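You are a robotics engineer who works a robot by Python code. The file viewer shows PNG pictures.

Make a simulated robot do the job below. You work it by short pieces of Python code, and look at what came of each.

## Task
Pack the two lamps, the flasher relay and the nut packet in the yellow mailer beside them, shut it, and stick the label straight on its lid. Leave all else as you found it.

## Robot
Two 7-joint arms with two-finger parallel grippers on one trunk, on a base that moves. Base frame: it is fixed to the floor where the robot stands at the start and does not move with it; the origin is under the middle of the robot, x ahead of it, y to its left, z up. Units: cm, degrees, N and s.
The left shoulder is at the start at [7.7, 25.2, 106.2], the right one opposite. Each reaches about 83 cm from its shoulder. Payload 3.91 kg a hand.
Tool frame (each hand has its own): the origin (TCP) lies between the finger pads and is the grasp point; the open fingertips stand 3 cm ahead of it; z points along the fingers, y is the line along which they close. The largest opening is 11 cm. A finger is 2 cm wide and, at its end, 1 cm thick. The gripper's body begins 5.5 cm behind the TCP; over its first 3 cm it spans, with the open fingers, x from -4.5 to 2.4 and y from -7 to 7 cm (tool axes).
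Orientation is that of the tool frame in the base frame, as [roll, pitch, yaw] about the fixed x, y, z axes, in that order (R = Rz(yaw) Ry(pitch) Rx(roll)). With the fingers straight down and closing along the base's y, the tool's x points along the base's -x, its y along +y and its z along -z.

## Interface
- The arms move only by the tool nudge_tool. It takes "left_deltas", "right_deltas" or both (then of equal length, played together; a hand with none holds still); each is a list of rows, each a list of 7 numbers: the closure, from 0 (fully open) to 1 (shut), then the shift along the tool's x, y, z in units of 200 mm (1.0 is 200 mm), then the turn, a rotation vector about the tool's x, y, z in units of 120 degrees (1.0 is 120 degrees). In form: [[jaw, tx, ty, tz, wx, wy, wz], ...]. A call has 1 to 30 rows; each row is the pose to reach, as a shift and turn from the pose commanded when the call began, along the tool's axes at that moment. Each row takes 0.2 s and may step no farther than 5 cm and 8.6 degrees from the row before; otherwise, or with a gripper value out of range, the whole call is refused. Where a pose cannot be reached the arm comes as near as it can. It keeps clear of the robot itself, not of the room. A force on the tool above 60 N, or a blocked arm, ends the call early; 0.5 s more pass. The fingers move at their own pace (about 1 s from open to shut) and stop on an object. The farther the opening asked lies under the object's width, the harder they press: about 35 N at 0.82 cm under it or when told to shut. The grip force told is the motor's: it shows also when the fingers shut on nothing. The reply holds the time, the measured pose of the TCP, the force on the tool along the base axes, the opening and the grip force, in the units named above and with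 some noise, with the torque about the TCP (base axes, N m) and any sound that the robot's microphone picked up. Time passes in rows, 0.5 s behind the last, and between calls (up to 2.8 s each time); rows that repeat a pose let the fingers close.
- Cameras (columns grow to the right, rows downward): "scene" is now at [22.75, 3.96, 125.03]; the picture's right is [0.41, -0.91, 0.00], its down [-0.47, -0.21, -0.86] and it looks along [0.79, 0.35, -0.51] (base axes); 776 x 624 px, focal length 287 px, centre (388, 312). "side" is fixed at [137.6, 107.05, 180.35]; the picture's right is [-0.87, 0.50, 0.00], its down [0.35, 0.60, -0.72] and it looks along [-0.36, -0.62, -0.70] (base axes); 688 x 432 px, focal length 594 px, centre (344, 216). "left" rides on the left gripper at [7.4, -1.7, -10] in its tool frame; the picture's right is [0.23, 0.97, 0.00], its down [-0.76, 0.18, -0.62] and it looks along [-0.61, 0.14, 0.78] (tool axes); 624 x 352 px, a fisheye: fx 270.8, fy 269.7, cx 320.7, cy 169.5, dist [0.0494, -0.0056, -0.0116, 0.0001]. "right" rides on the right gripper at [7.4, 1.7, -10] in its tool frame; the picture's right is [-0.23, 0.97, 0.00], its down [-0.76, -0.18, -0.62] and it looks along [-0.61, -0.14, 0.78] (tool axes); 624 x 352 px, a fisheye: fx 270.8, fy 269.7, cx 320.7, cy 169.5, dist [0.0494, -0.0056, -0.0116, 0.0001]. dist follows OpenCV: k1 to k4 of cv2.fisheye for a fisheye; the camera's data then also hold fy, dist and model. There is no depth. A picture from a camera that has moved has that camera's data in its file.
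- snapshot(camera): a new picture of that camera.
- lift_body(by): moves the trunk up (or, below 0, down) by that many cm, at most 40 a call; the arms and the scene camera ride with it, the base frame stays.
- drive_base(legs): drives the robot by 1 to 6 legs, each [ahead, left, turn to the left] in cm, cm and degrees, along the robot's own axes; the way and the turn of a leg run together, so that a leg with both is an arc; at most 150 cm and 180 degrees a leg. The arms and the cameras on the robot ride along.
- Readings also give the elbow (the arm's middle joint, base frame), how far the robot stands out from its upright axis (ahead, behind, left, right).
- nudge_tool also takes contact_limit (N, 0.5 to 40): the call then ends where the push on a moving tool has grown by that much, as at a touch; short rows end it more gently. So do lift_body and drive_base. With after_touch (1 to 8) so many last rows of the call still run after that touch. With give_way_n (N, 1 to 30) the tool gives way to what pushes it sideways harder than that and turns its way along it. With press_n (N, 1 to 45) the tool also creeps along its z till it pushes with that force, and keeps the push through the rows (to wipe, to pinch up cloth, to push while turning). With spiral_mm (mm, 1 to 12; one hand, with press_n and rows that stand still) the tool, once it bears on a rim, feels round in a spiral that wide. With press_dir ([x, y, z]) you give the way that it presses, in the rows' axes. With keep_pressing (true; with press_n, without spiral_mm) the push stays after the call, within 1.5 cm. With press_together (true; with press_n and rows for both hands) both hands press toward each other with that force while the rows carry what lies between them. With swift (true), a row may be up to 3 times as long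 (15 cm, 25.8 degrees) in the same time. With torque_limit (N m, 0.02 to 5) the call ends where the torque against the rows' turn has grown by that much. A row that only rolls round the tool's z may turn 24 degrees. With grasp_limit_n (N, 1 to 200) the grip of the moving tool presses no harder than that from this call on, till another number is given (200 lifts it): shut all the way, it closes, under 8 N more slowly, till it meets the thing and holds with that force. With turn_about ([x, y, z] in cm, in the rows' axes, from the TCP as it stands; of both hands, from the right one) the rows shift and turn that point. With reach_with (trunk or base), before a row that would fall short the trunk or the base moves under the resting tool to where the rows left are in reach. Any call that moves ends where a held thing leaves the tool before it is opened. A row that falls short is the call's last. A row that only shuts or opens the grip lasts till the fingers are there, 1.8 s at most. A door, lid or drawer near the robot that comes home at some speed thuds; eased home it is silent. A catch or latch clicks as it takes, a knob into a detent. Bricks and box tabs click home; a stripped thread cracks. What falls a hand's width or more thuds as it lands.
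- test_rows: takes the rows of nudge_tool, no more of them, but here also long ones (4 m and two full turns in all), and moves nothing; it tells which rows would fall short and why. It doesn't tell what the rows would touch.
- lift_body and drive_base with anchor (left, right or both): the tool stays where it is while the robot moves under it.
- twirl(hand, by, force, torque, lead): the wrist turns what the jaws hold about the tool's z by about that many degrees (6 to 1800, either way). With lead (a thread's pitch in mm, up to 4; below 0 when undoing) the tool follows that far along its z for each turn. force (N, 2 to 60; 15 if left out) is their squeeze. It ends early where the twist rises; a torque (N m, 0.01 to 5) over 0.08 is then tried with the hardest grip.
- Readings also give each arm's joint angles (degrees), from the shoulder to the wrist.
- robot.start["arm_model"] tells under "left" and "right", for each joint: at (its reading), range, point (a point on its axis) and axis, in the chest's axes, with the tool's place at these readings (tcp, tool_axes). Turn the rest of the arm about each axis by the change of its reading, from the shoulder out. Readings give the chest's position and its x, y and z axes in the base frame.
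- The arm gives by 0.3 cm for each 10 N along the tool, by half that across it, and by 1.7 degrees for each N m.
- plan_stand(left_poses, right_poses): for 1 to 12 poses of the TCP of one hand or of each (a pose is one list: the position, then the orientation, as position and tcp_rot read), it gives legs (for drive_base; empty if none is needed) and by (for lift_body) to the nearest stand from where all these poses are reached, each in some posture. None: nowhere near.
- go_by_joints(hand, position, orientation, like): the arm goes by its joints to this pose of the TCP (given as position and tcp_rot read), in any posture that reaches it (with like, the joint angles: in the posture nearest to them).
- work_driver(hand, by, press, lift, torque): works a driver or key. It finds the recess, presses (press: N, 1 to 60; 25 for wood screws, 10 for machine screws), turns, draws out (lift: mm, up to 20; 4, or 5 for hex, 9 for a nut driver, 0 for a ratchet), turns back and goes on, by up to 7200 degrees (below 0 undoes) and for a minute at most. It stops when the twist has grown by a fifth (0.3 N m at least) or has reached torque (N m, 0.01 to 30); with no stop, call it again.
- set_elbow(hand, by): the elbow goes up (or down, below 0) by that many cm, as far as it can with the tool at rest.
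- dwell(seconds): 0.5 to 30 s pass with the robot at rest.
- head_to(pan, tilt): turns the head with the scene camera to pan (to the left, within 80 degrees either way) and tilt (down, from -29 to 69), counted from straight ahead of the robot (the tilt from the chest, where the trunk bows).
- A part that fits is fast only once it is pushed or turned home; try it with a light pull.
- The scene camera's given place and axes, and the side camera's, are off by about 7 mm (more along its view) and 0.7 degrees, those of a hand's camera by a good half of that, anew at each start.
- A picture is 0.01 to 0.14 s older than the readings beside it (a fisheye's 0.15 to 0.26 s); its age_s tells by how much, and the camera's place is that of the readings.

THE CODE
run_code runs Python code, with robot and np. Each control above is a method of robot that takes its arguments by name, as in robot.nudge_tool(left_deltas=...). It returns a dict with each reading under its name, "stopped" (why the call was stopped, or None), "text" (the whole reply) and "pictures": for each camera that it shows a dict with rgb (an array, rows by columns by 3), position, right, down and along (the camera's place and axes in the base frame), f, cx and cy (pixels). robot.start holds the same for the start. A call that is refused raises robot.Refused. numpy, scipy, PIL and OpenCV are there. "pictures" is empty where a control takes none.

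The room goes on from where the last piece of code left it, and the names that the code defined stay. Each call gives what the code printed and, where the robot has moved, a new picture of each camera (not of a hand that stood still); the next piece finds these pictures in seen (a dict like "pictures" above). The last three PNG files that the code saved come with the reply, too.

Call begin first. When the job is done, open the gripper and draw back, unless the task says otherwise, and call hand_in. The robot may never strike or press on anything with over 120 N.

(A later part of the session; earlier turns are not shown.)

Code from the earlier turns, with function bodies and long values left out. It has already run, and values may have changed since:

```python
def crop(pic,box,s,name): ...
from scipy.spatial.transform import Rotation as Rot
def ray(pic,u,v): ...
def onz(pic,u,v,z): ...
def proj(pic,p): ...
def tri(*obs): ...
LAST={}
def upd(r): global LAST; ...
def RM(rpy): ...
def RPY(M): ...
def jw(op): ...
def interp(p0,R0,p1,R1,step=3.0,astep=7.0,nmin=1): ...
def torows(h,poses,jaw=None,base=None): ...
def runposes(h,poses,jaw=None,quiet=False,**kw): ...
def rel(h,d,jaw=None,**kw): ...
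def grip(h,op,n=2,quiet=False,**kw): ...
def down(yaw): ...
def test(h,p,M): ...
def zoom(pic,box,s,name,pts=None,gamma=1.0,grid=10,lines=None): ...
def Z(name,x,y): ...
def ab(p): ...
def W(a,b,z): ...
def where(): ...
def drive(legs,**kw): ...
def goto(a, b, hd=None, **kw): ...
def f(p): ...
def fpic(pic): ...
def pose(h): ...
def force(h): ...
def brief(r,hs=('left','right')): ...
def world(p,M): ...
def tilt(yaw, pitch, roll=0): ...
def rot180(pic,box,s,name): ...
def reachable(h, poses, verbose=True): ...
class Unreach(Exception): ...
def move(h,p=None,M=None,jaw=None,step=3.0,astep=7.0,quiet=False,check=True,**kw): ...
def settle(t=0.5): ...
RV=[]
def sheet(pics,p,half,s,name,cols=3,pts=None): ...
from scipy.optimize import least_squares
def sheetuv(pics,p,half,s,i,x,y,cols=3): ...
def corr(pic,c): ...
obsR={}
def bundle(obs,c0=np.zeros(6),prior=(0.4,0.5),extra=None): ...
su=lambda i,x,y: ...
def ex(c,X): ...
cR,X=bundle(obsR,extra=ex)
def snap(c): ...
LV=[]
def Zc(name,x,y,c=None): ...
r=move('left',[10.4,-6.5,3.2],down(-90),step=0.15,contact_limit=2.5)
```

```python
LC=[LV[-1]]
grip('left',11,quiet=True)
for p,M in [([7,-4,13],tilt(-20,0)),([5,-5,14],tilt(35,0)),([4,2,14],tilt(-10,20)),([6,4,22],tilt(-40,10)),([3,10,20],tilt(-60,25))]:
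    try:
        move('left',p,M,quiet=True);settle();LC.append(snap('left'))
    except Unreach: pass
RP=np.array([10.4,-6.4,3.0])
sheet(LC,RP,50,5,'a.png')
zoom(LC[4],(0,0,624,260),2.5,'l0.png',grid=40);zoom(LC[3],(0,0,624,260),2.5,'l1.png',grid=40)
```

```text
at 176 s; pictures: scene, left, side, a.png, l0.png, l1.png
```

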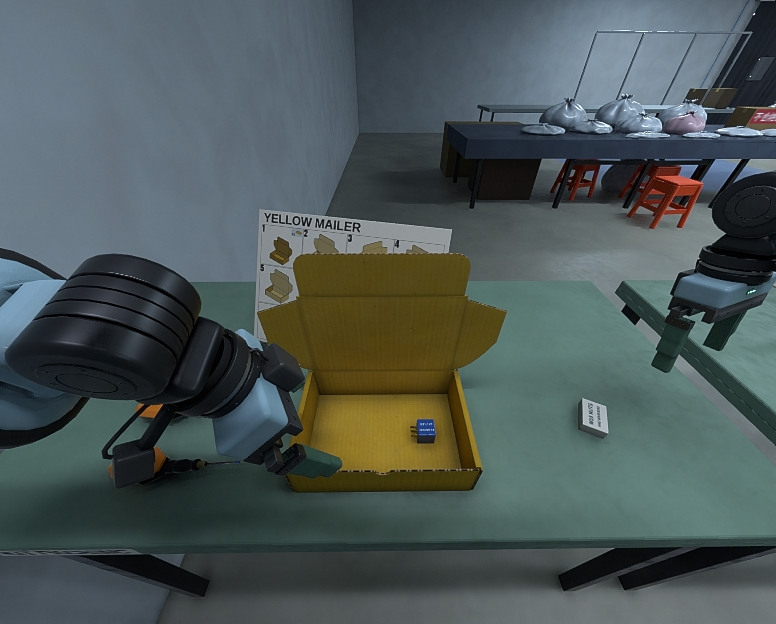

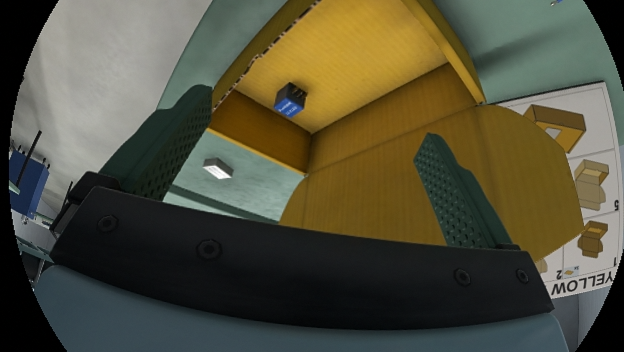

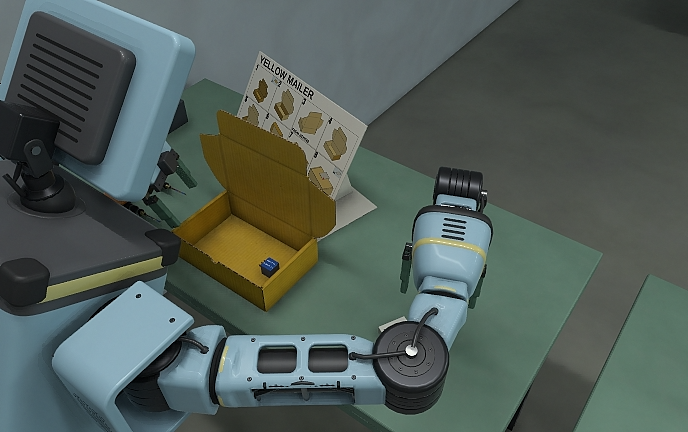

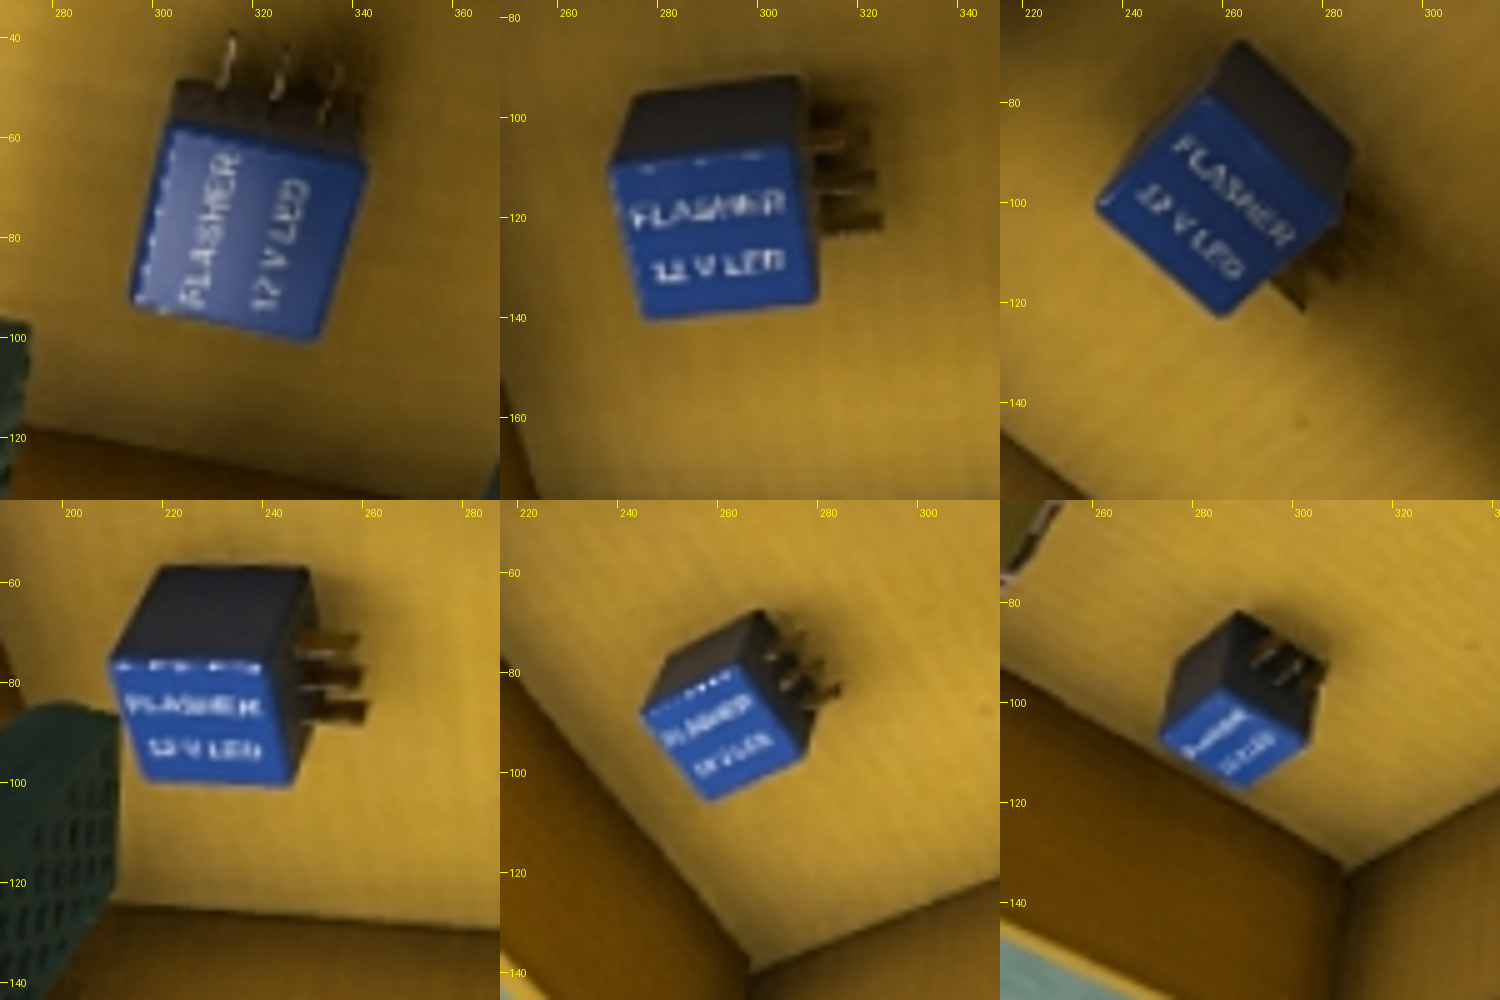

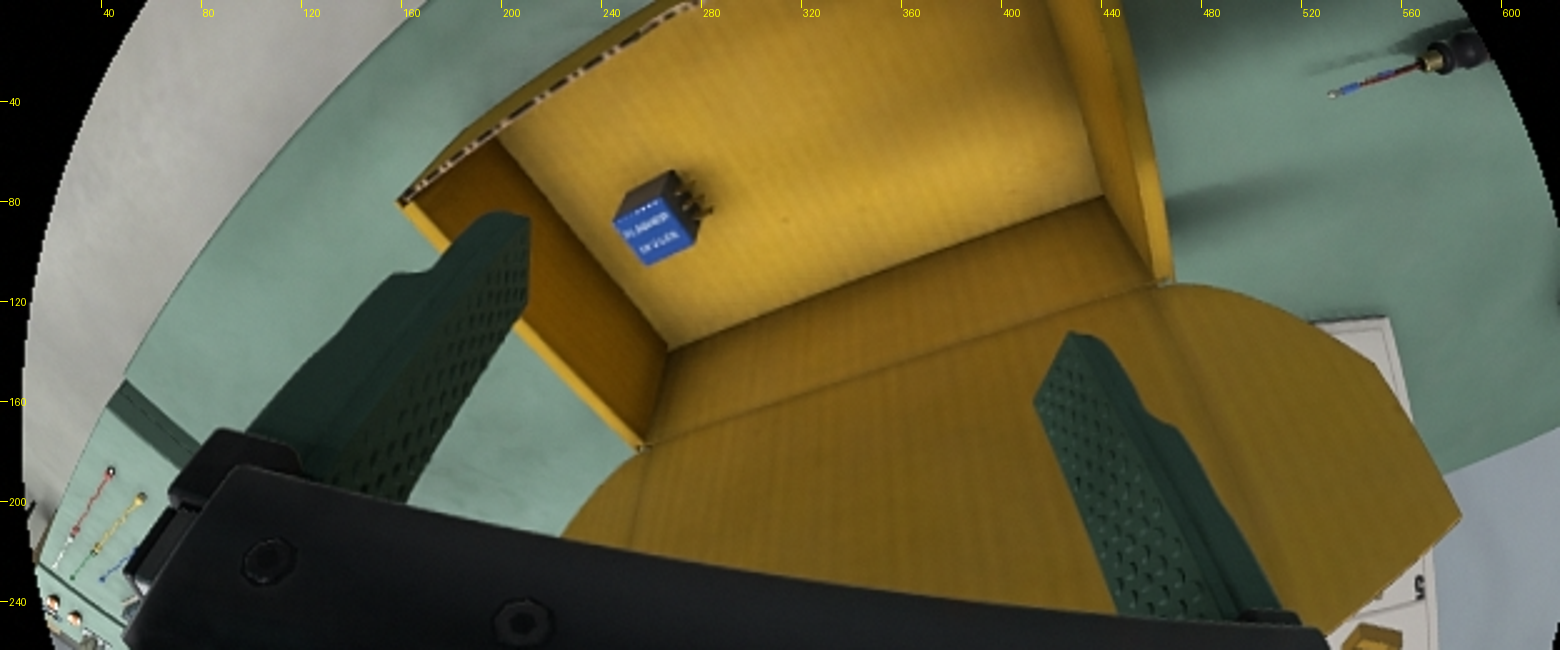

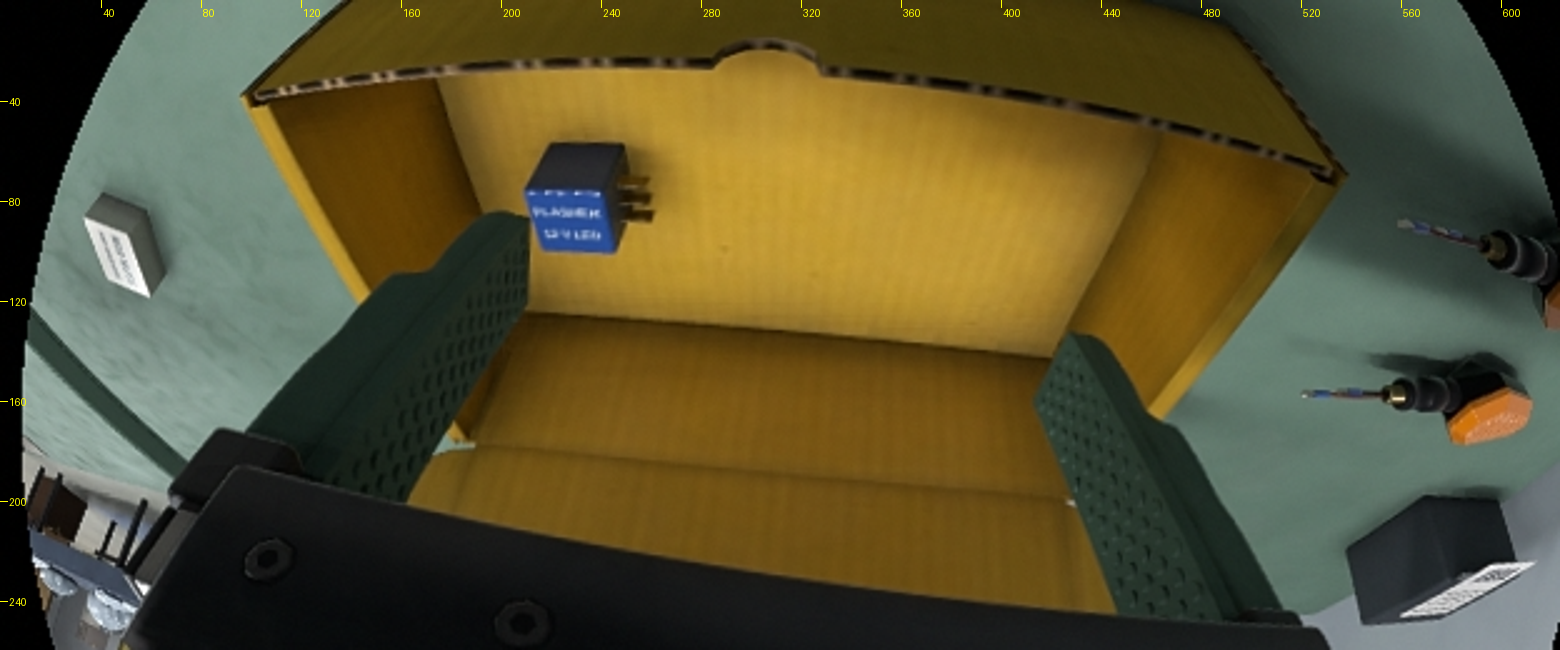

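```python
sl=lambda i,x,y: sheetuv(LC,RP,50,5,i,x,y)
def rawobs(o,h):
    pic=o[0].get('raw',o[0]); return (h,pic,o[1],o[2])
OBS={k:[rawobs(o,'right') for o in v] for k,v in obsR.items()}
def add(n,o,h='left'): OBS.setdefault(n,[]).append(rawobs(o,h))
cs=[[(126,303),(167,120),(371,168),(318,345)],[(607,165),(795,144),(820,302),(644,322)],[(1208,90),(1341,213),(1222,321),(1092,207)],[(107,658),(269,660),(293,789),(146,784)],[(638,712),(738,663),(808,757),(709,803)],[(1157,739),(1222,688),(1310,746),(1243,791)]]
for i,cc in enumerate(cs):
    for k,(x,y) in enumerate(cc): add(f'r{k}',sl(i,x,y))
for i,x,y in [(1,632,93),(2,1241,37),(3,160,565),(4,668,655)]: add('ra',sl(i,x,y))
for i,x,y in [(0,177,78),(1,803,73),(2,1357,148),(3,308,566),(4,762,608),(5,1240,610)]: add('rb',sl(i,x,y))
add('FRt',Z('l0.png',396,203));add('FRt',Z('l1.png',241,95));add('BRi',sl(4,750,972));add('BRi',sl(5,1347,873));add('BLi',Z('l0.png',1102,196))
add('n1',Z('l1.png',150,298))
add('fLt',Z('l0.png',1462,517));add('fLt',Z('r0.png',1433,533),'right');add('fLt',(LV[1],120/2.5-.5,583/2.5-.5))
add('fLm',Z('l0.png',1374,364));add('fLm',Z('r0.png',1355,427),'right');add('fLm',(LV[1],326/2.5-.5,325/2.5-.5))
add('wfar',Z('l0.png',1328,96));add('wfar',Z('l1.png',1301,395));add('wfar',(LV[1],679/2.5-.5,51/2.5-.5));add('wfar',Z('r0.png',1313,228),'right')
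add('wnear',Z('l1.png',1398,223));add('wnear',(LV[0],603/2.5-.5,3/2.5-.5));add('wnear',Z('r0.png',1287,46),'right')
add('BLb',(LV[0],433/2.5-.5,307/2.5-.5));add('BLb',(LV[1],427/2.5-.5,110/2.5-.5))
tipL=[((1,-5.5),Z('l1.png',531,215)),((-1,-5.5),Z('l1.png',528,300)),((1,5.5),Z('l1.png',1070,331)),((-1,5.5),Z('l1.png',1033,400))]
names=list(OBS);X0=np.array([tri(*[o[1:] for o in OBS[n]])[0] for n in names])
def res(x):
    c={'left':x[:6],'right':x[6:12]};Xs=dict(zip(names,x[12:].reshape(-1,3)));r=[x[:12]/np.array([.4,.4,.4,.5,.5,.5]*2)*0.7]
    cache={}
    for n in names:
        for h,pic,u,v in OBS[n]:
            if id(pic) not in cache: cache[id(pic)]=corr(pic,c[h])
            r.append(proj(cache[id(pic)],Xs[n])-[u,v])
    r.append(ex(c['right'],Xs))
    v=corr(LC[3]['raw'],c['left']);p,M=v['tool']
    e=np.array([proj(v,p+M@np.array([x_,y,3]))-[o[1],o[2]] for (x_,y),o in tipL]);r.append(e.mean(0)*0.7)
    r.append([(Xs['ra'][2]-0.3)/0.1,(Xs['rb'][2]-0.3)/0.1,Xs['BLb'][2]/0.15,(Xs['BLi'][2]-0.3)/0.15,(Xs['BRi'][2]-0.3)/0.15])
    return np.concatenate(r)
s=least_squares(res,np.r_[np.zeros(6),cR,X0.ravel()],loss='soft_l1')
print(np.sqrt(np.mean(s.fun**2)),s.x[:6],s.x[6:12]);CC={'left':s.x[:6].copy(),'right':s.x[6:12].copy()}
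X=dict(zip(names,s.x[12:].reshape(-1,3)))
for k,v in X.items():print(k,v)
def rc(pic,h): return corr(pic.get('raw',pic),CC[h])
def ZC(name,x,y,h):
    pic,u,v=Z(name,x,y); return (rc(pic,h),u,v)
print('FLt',onz(*ZC('l1.png',1350,174,'left'),X['FRt'][2]))
print('flapR top',onz(*ZC('r1.png',315,498,'right'),X['fLt'][2]),'mid',onz(*ZC('r1.png',402,351,'right'),X['fLm'][2]))
```

```text
0.5916114738344065 [-0.05  0.14  1.38 -0.18  0.2   0.02] [ 0.03  0.06  0.19  0.22 -0.24  0.39]
n0 [ 11.22 -34.88   2.06]
n1 [ 16.55 -37.62   1.99]
n2 [ 14.68 -41.16   2.04]
n3 [  9.42 -38.37   2.02]
FRt [  1.56 -13.16   7.71]
BRi [ 18.83 -12.5    0.32]
BLi [18.89 13.27  0.33]
BRt [ 19.13 -13.27   7.54]
b3 [  9.49 -38.35   0.02]
b0 [ 11.34 -34.79   0.06]
r0 [ 8.92 -8.23  3.16]
r1 [ 8.93 -5.32  3.16]
r2 [11.85 -5.33  3.22]
r3 [11.85 -8.24  3.19]
ra [ 8.95 -8.25  0.32]
rb [ 8.97 -5.35  0.34]
fLt [19.04 19.66 21.66]
fLm [19.02 19.67 15.12]
wfar [15.1  24.42  3.6 ]
wnear [ 5.04 21.97  3.5 ]
BLb [19.17 14.29  0.04]
FLt [ 1.6  14.41  7.71]
flapR top [ 18.88 -18.6   21.66] mid [ 18.68 -18.61  15.12]
at 176 s; pictures: none, as the robot has not moved
```

```python
move('left',[7,30,18],down(-90))
n=[X[f'n{i}'] for i in range(4)];nc=np.mean(n,0);e=n[1]-n[0]+n[2]-n[3];ny=np.degrees(np.arctan2(e[1],e[0]))+90;print(nc,ny)
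Mn=tilt(ny,20);hd=np.array([np.cos(np.radians(ny)),np.sin(np.radians(ny)),0])
tipn=np.array([nc[0],nc[1],0.7])+0.25*hd;pn=tipn-3*Mn[:,2]
move('right',pn+[0,0,5],Mn,jaw=jw(8.5))
settle();v=snap('right');zoom(v,(180,20,480,220),4,'a.png',pts=n,grid=20)
```

```text
left p [ 7.2  30.11 18.05] z [-0. -0. -1.] y [ 1.   -0.01  0.  ] F [-0.17 -0.14 -0.1 ] T [ 0.01 -0.02  0.01] open 10.99 grip 0.0 elb [-12.  54.  32.]
[ 12.97 -38.01   2.03] 62.418806430444974
right p [ 12.58 -38.71   8.58] z [ 0.16  0.3  -0.94] y [-0.89  0.46  0.  ] F [-0.41  0.07 -0.1 ] T [-0.    0.01 -0.06] open 8.5 grip 0.0 elb [-19. -57.  29.]
at 180 s; pictures: scene, right, left, side, a.png
```

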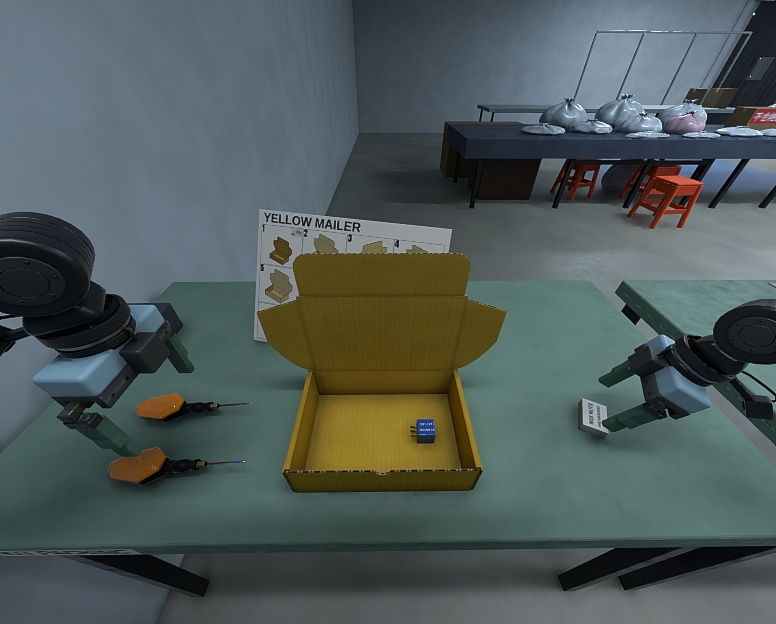

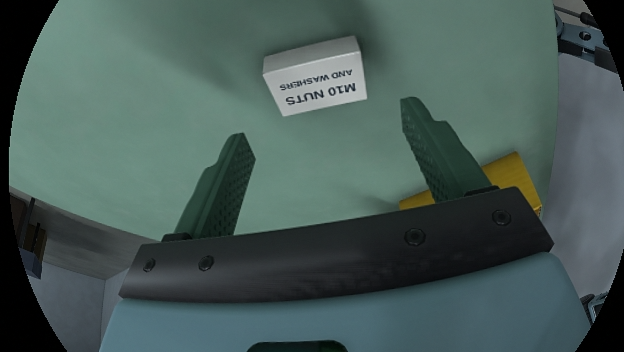

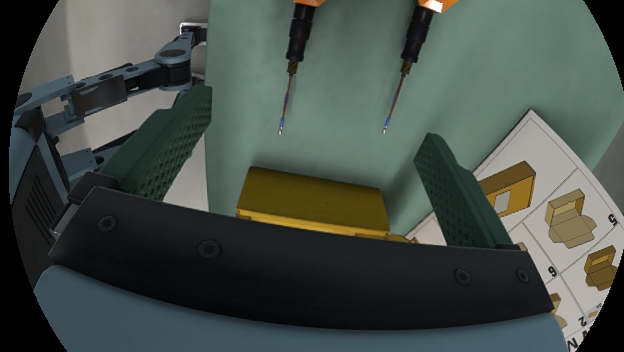

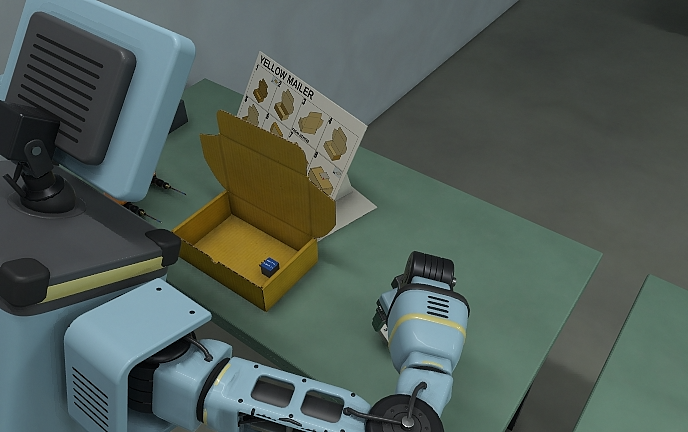

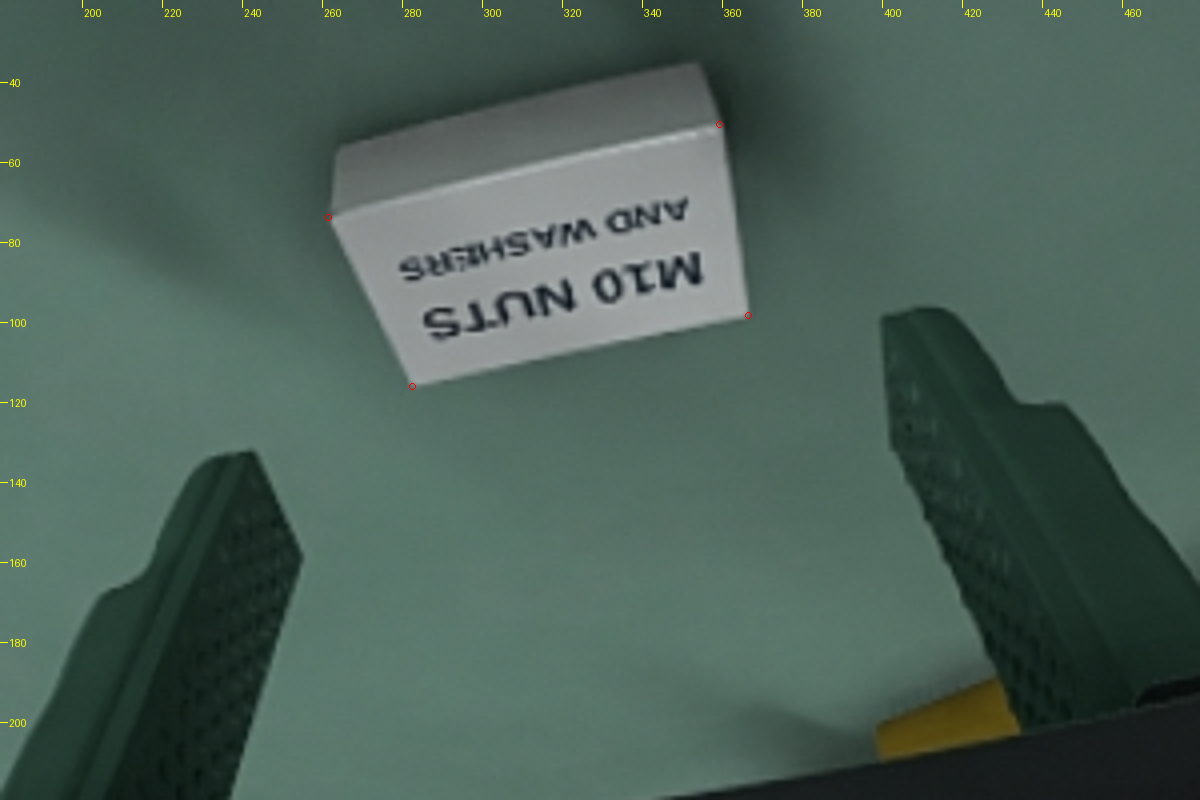

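```python
move('right',pn,Mn,step=1,contact_limit=5)
grip('right',0,n=3,grasp_limit_n=15)
pg,Mg=pose('right')
rel('right',[0,0,12])
if 5.5<LAST['right_opening']<6.3:
    move('right',[8,-18,16],tilt(25,20))
    move('right',[11,-5,14],tilt(0,20))
```

```text
right p [ 12.65 -38.75   3.44] z [ 0.16  0.3  -0.94] y [-0.89  0.46  0.  ] F [0.61 0.38 0.  ] T [-0.01 -0.    0.01] open 8.5 grip 0.0 elb [-18. -57.  28.]
right p [ 12.65 -38.74   3.42] z [ 0.16  0.3  -0.94] y [-0.89  0.46  0.  ] F [ 0.36 -0.16 -0.9 ] T [ 0.02  0.   -0.03] open 5.91 grip 13.4 elb [-18. -56.  28.]
right p [ 12.51 -38.7   15.29] z [ 0.16  0.3  -0.94] y [-0.89  0.46  0.  ] F [ 1.08 -0.05 -0.7 ] T [-0.03 -0.01  0.02] open 5.91 grip 13.2 elb [-19. -57.  31.]
right p [  8.06 -18.05  16.14] z [ 0.31  0.14 -0.94] y [-0.43  0.9  -0.  ] F [ 0.31  0.19 -0.4 ] T [-0.01  0.    0.  ] open 5.91 grip 13.6 elb [ -7. -50.  30.]
right p [11.15 -4.81 13.86] z [ 0.34  0.   -0.94] y [0. 1. 0.] F [-0.13 -1.26 -0.1 ] T [ 0.01 -0.02  0.02] open 5.91 grip 13.0 elb [  2. -35.  29.]
at 189 s; pictures: scene, right, side
```

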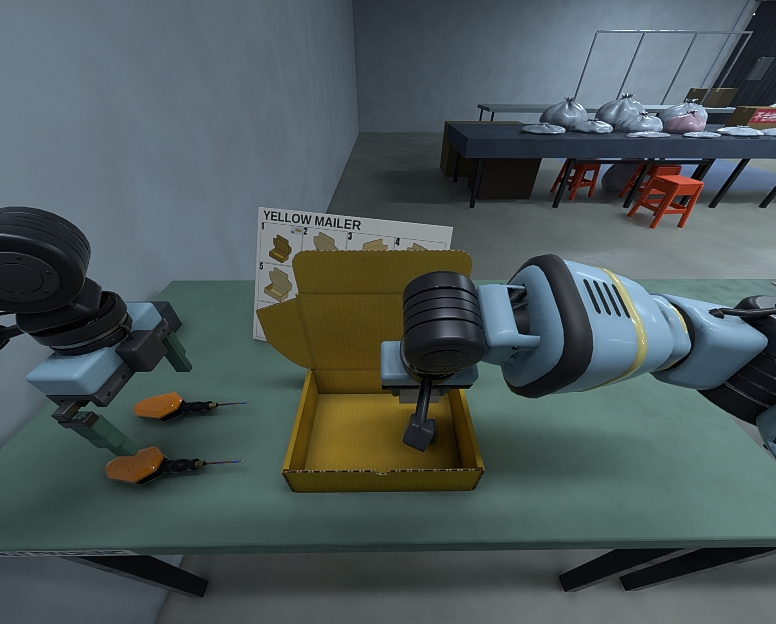

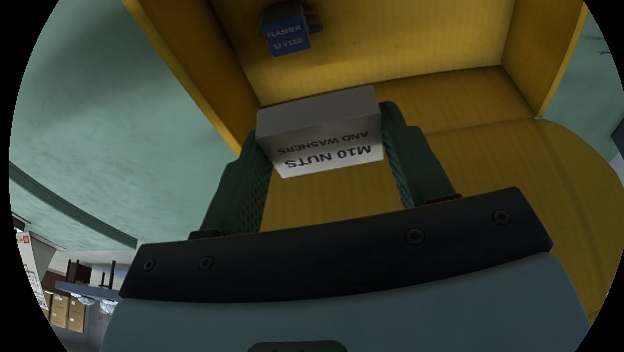

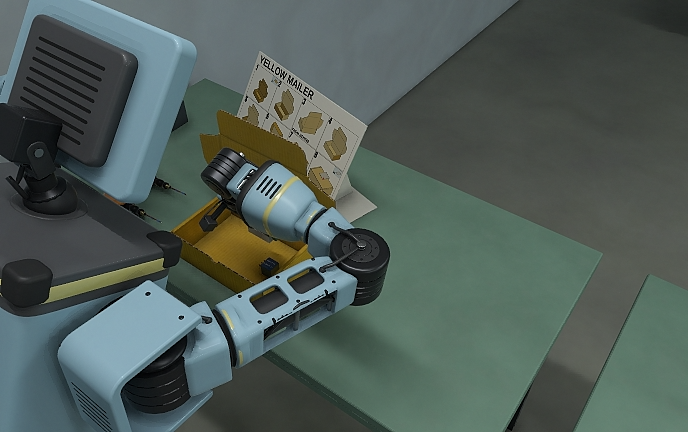

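```python
Mp=tilt(0,20)
move('right',[15.6,-4.8,6.5],Mp,step=1.5,contact_limit=4)
r=move('right',[15.6,-4.8,3.3],Mp,step=0.15,contact_limit=3)
v=snap('right')
if r['stopped'] and pose('right')[0][2]<4.2:
    grip('right',7.3,n=2)
    move('right',[12,-4.8,13.5],Mp)
    settle()
```

```text
right p [15.5  -4.98  6.51] z [ 0.34  0.   -0.94] y [0. 1. 0.] F [ 0.98 -0.01  0.  ] T [ 0.01 -0.    0.02] open 5.91 grip 13.2 elb [  2. -35.  25.]
STOPPED: stopped in row 22 (right hand): the force on the tool changed by as much as was asked; the commanded pose now lies on the row's line, as far along as the tool got
right p [15.45 -4.67  3.68] z [ 0.34 -0.   -0.94] y [ 0.  1. -0.] F [-1.1  -0.49  1.1 ] T [ 0.01 -0.    0.02] open 5.91 grip 13.4 elb [  2. -35.  24.]
right p [15.45 -4.67  3.68] z [ 0.34 -0.   -0.94] y [ 0.  1. -0.] F [-0.45 -0.02 -0.1 ] T [-0.01  0.    0.01] open 7.34 grip 0.1 elb [  2. -35.  24.]
right p [12.09 -4.99 13.59] z [ 0.34 -0.   -0.94] y [ 0.  1. -0.] F [0.01 0.76 0.9 ] T [0.03 0.01 0.02] open 7.34 grip 0.0 elb [  2. -35.  29.]
at 201 s; pictures: scene, right, side
```

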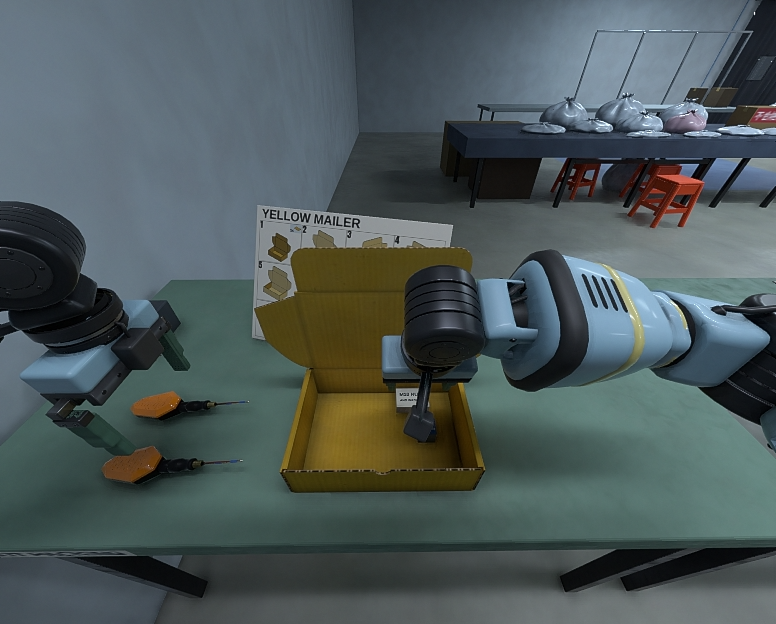

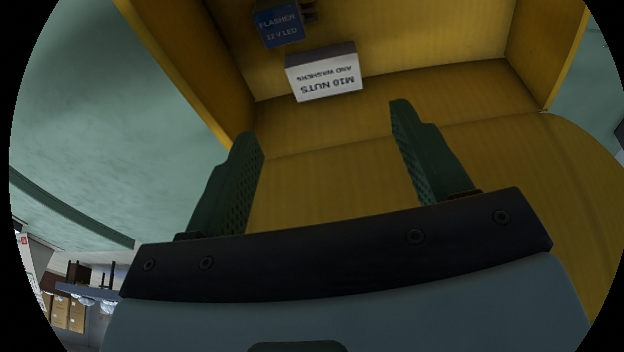

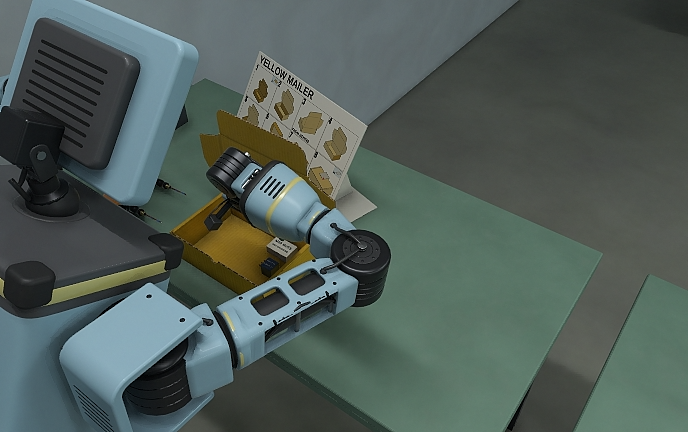

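```python
move('right',[3,-28,20],tilt(30,10))
print(LAST['chest position'],LAST['trunk travel left (down, up)'])
LV=[]
for p,M in [([9,36,15],down(-90)),([13,34,11],tilt(-45,0)),([3,36,11],tilt(0,15))]:
    move('left',p,M);settle();LV.append(snap('left'))
for i,v in enumerate(LV): zoom(v,(60,0,560,240),3,f'l{i}.png',grid=40)
```

```text
right p [  3.18 -28.11  19.81] z [ 0.15  0.1  -0.98] y [-0.5   0.87  0.01] F [-0.26 -0.32 -0.3 ] T [ 0.03 -0.01  0.  ] open 7.34 grip 0.1 elb [-15. -56.  31.]
[149.98, 34.99, 112.67] [-37.8, 13.6]
left p [ 8.9  36.13 14.92] z [ 0. -0. -1.] y [ 1.   -0.01  0.  ] F [-0.6   0.38  0.4 ] T [ 0.02 -0.02  0.01] open 10.99 grip 0.1 elb [-15.  55.  31.]
left p [13.25 33.91 11.01] z [-0.  0. -1.] y [0.7  0.72 0.  ] F [ 0.4   0.15 -0.8 ] T [ 0.02  0.02 -0.01] open 10.99 grip 0.1 elb [-11.  53.  29.]
left p [ 2.8  35.98 10.95] z [ 0.26 -0.01 -0.96] y [ 0.    1.   -0.01] F [-1.16 -0.14  0.3 ] T [ 0.02 -0.02 -0.01] open 10.99 grip 0.1 elb [-24.  58.  31.]
at 209 s; pictures: scene, right, left, side, l0.png, l1.png, l2.png
```

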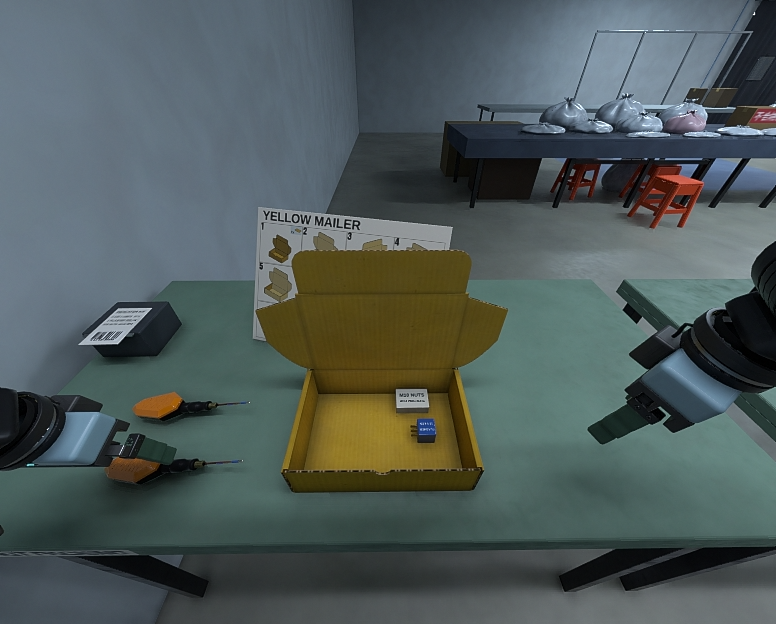

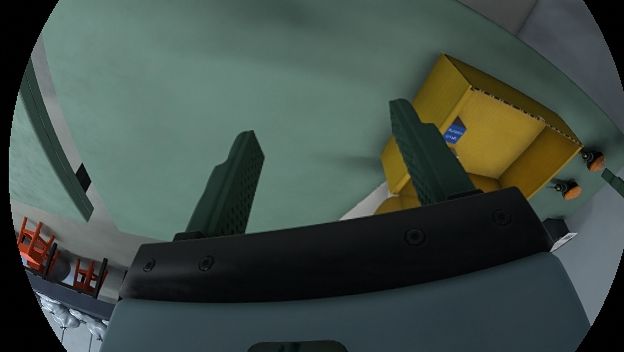

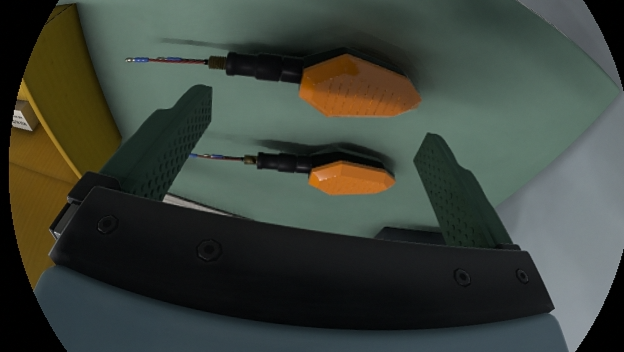

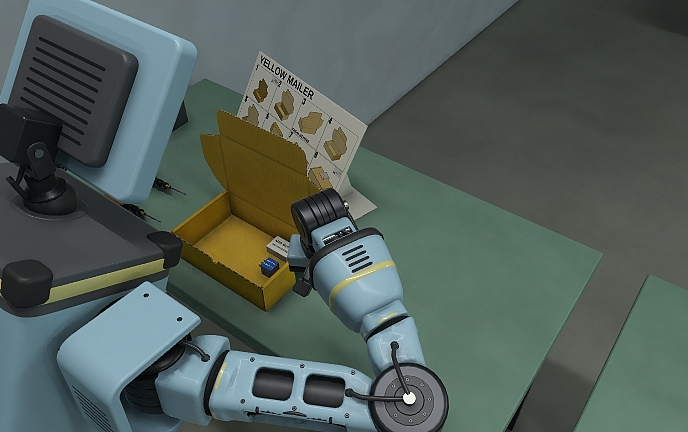

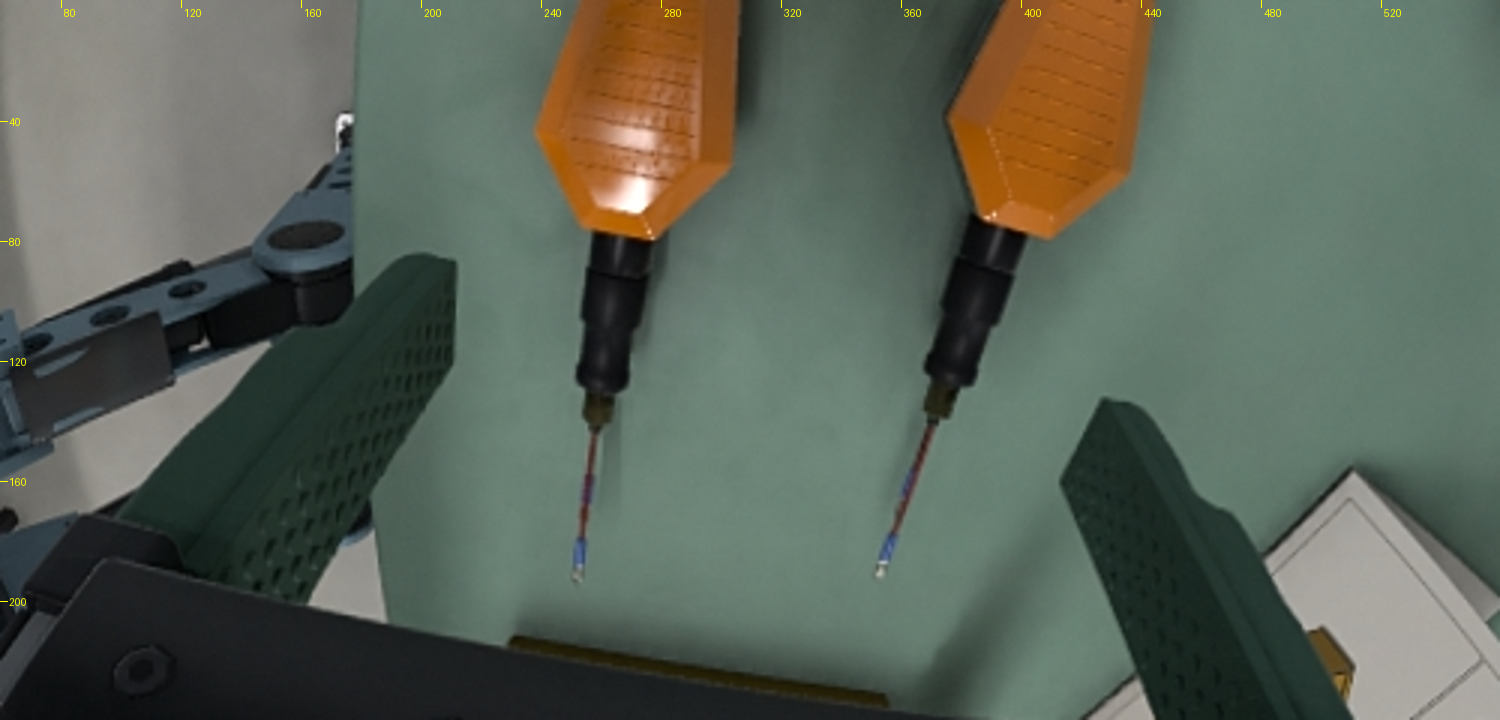

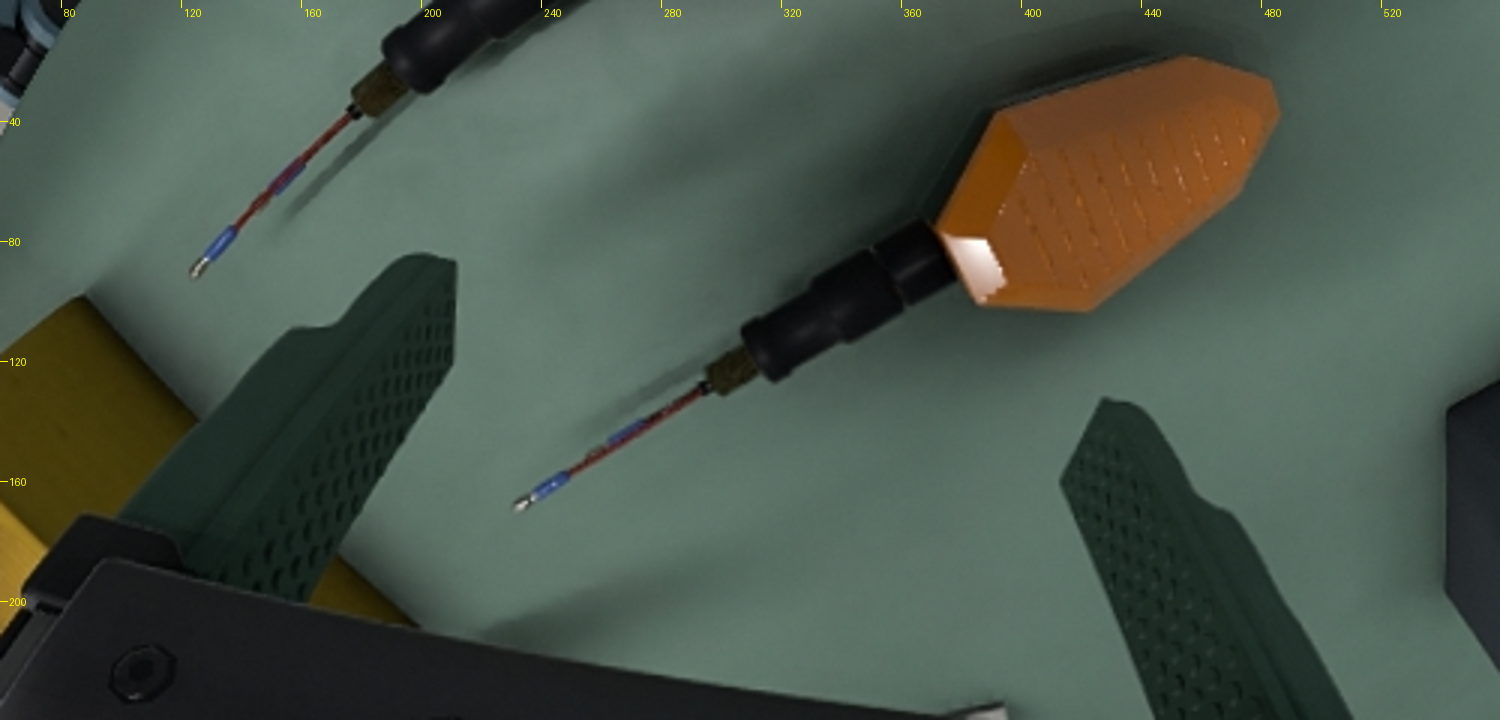

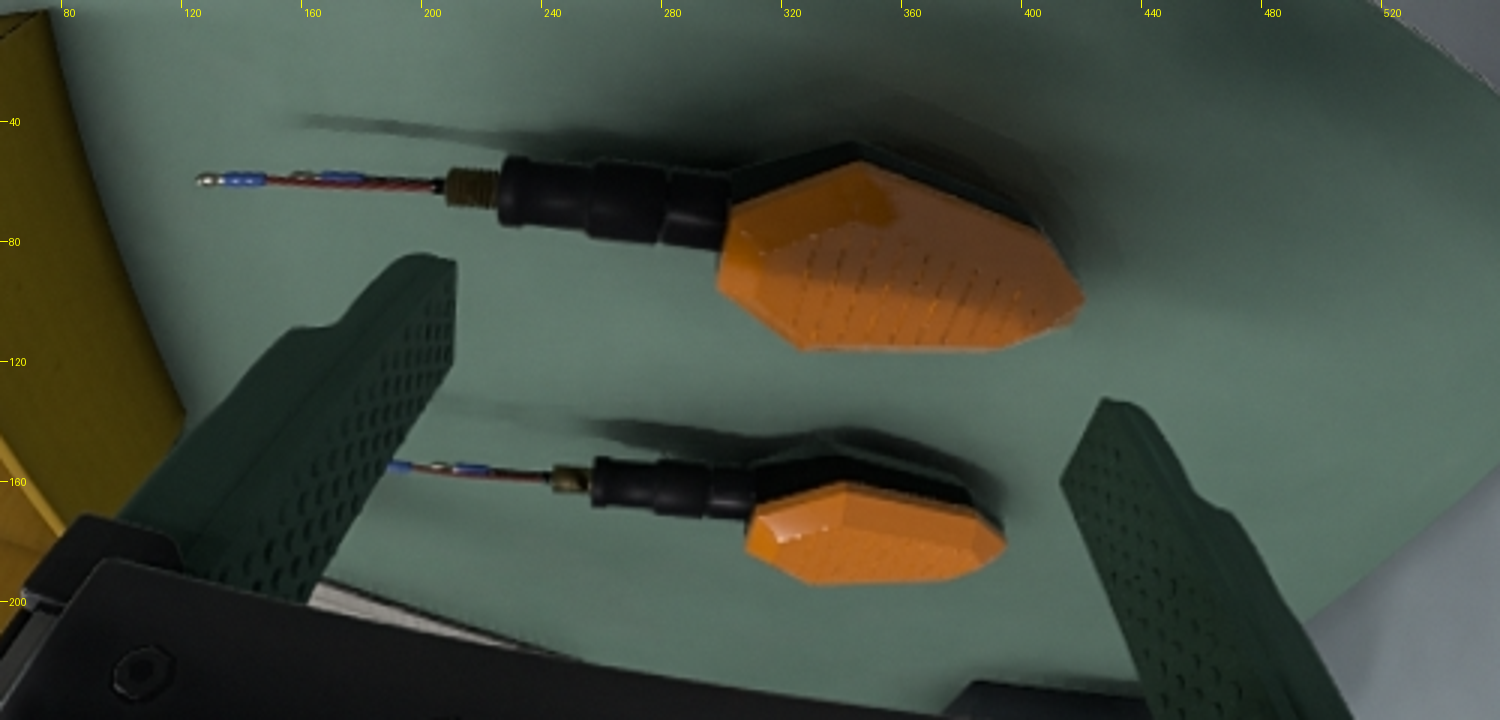

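```python
z0=lambda x,y:Z('l0.png',x,y);z1=lambda x,y:Z('l1.png',x,y);z2=lambda x,y:Z('l2.png',x,y)
print('far wire',tri(z0(879,577),z1(513,511)))
print('far brass end',tri(z0(933,421),z1(708,385),z2(550,478)))
print('far stalk step',tri(z0(984,264),z1(890,276),z2(706,490)))
print('far corner near',tri(z0(947,117),z1(997,110),z2(846,482)))
print('far corner far',tri(z0(1129,177),z1(1088,312)))
print('far tip',tri(z1(1277,95),z2(1005,540)))
print('near wire',tri(z0(577,582),z1(190,278),z2(196,180)))
print('near brass end',tri(z0(596,428),z1(355,108),z2(444,186)))
print('near stalk step',tri(z0(618,270),z2(664,206)))
print('near corner near',tri(z0(536,128),z2(861,161)))
print('near corner far',tri(z0(731,166),z2(800,350)))
print('near tip',onz(*z2(1082,305),2.6))
```

```text
far wire (array([15.03, 24.36,  3.74]), [0.02, 0.02])
far brass end (array([14.92, 30.63,  3.12]), [0.11, 0.06, 0.07])
far stalk step (array([14.96, 35.58,  2.41]), [0.05, 0.08, 0.04])
far corner near (array([12.42, 39.42,  3.12]), [0.02, 0.03, 0.02])
far corner far (array([17.58, 39.4 ,  3.44]), [0.01, 0.01])
far tip (array([15.34, 46.09,  1.89]), [0.03, 0.03])
near wire (array([ 4.86, 21.89,  3.81]), [0.08, 0.08, 0.0])
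near brass end (array([ 4.86, 28.07,  3.08]), [0.11, 0.06, 0.07])
near stalk step (array([ 4.82, 33.06,  2.47]), [0.02, 0.02])
near corner near (array([ 2.26, 36.91,  3.17]), [0.03, 0.03])
near corner far (array([ 7.4 , 36.88,  3.47]), [0.02, 0.02])
near tip [ 4.69 43.2   2.6 ]
at 209 s; pictures: none, as the robot has not moved
```

```python
def Ry(a): return Rot.from_euler('y',a,degrees=True).as_matrix()
def Rx(a): return Rot.from_euler('x',a,degrees=True).as_matrix()
def Rz(a): return Rot.from_euler('z',a,degrees=True).as_matrix()
Ml=Ry(-18)@down(-90);print(Ml[:,2])
g=np.array([14.95,35.2,2.47]);pl=g-1.9*Ml[:,2]
move('left',[9,35.2,14],Ry(-9)@down(-60),jaw=jw(4.4))
move('left',pl-4.5*Ml[:,2],Ml)
settle();v=snap('left');zoom(v,(180,0,480,220),4,'a.png',pts=[g,[14.92,30.63,3.12],[15.03,24.36,3.74],[12.42,39.42,3.12],[17.58,39.4,3.44]],grid=20)
```

```text
[ 0.31  0.   -0.95]
left p [ 9.14 35.25 14.07] z [ 0.16  0.   -0.99] y [0.86 0.5  0.14] F [ 0.14  1.03 -1.3 ] T [-0.    0.02 -0.02] open 6.02 grip 0.1 elb [-16.  56.  30.]
left p [12.87 35.1   8.42] z [ 0.3   0.   -0.95] y [0.95 0.   0.3 ] F [-1.   -0.76 -0.4 ] T [ 0.   -0.01 -0.01] open 4.41 grip 0.1 elb [-16.  56.  28.]
at 213 s; pictures: scene, left, side, a.png
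```

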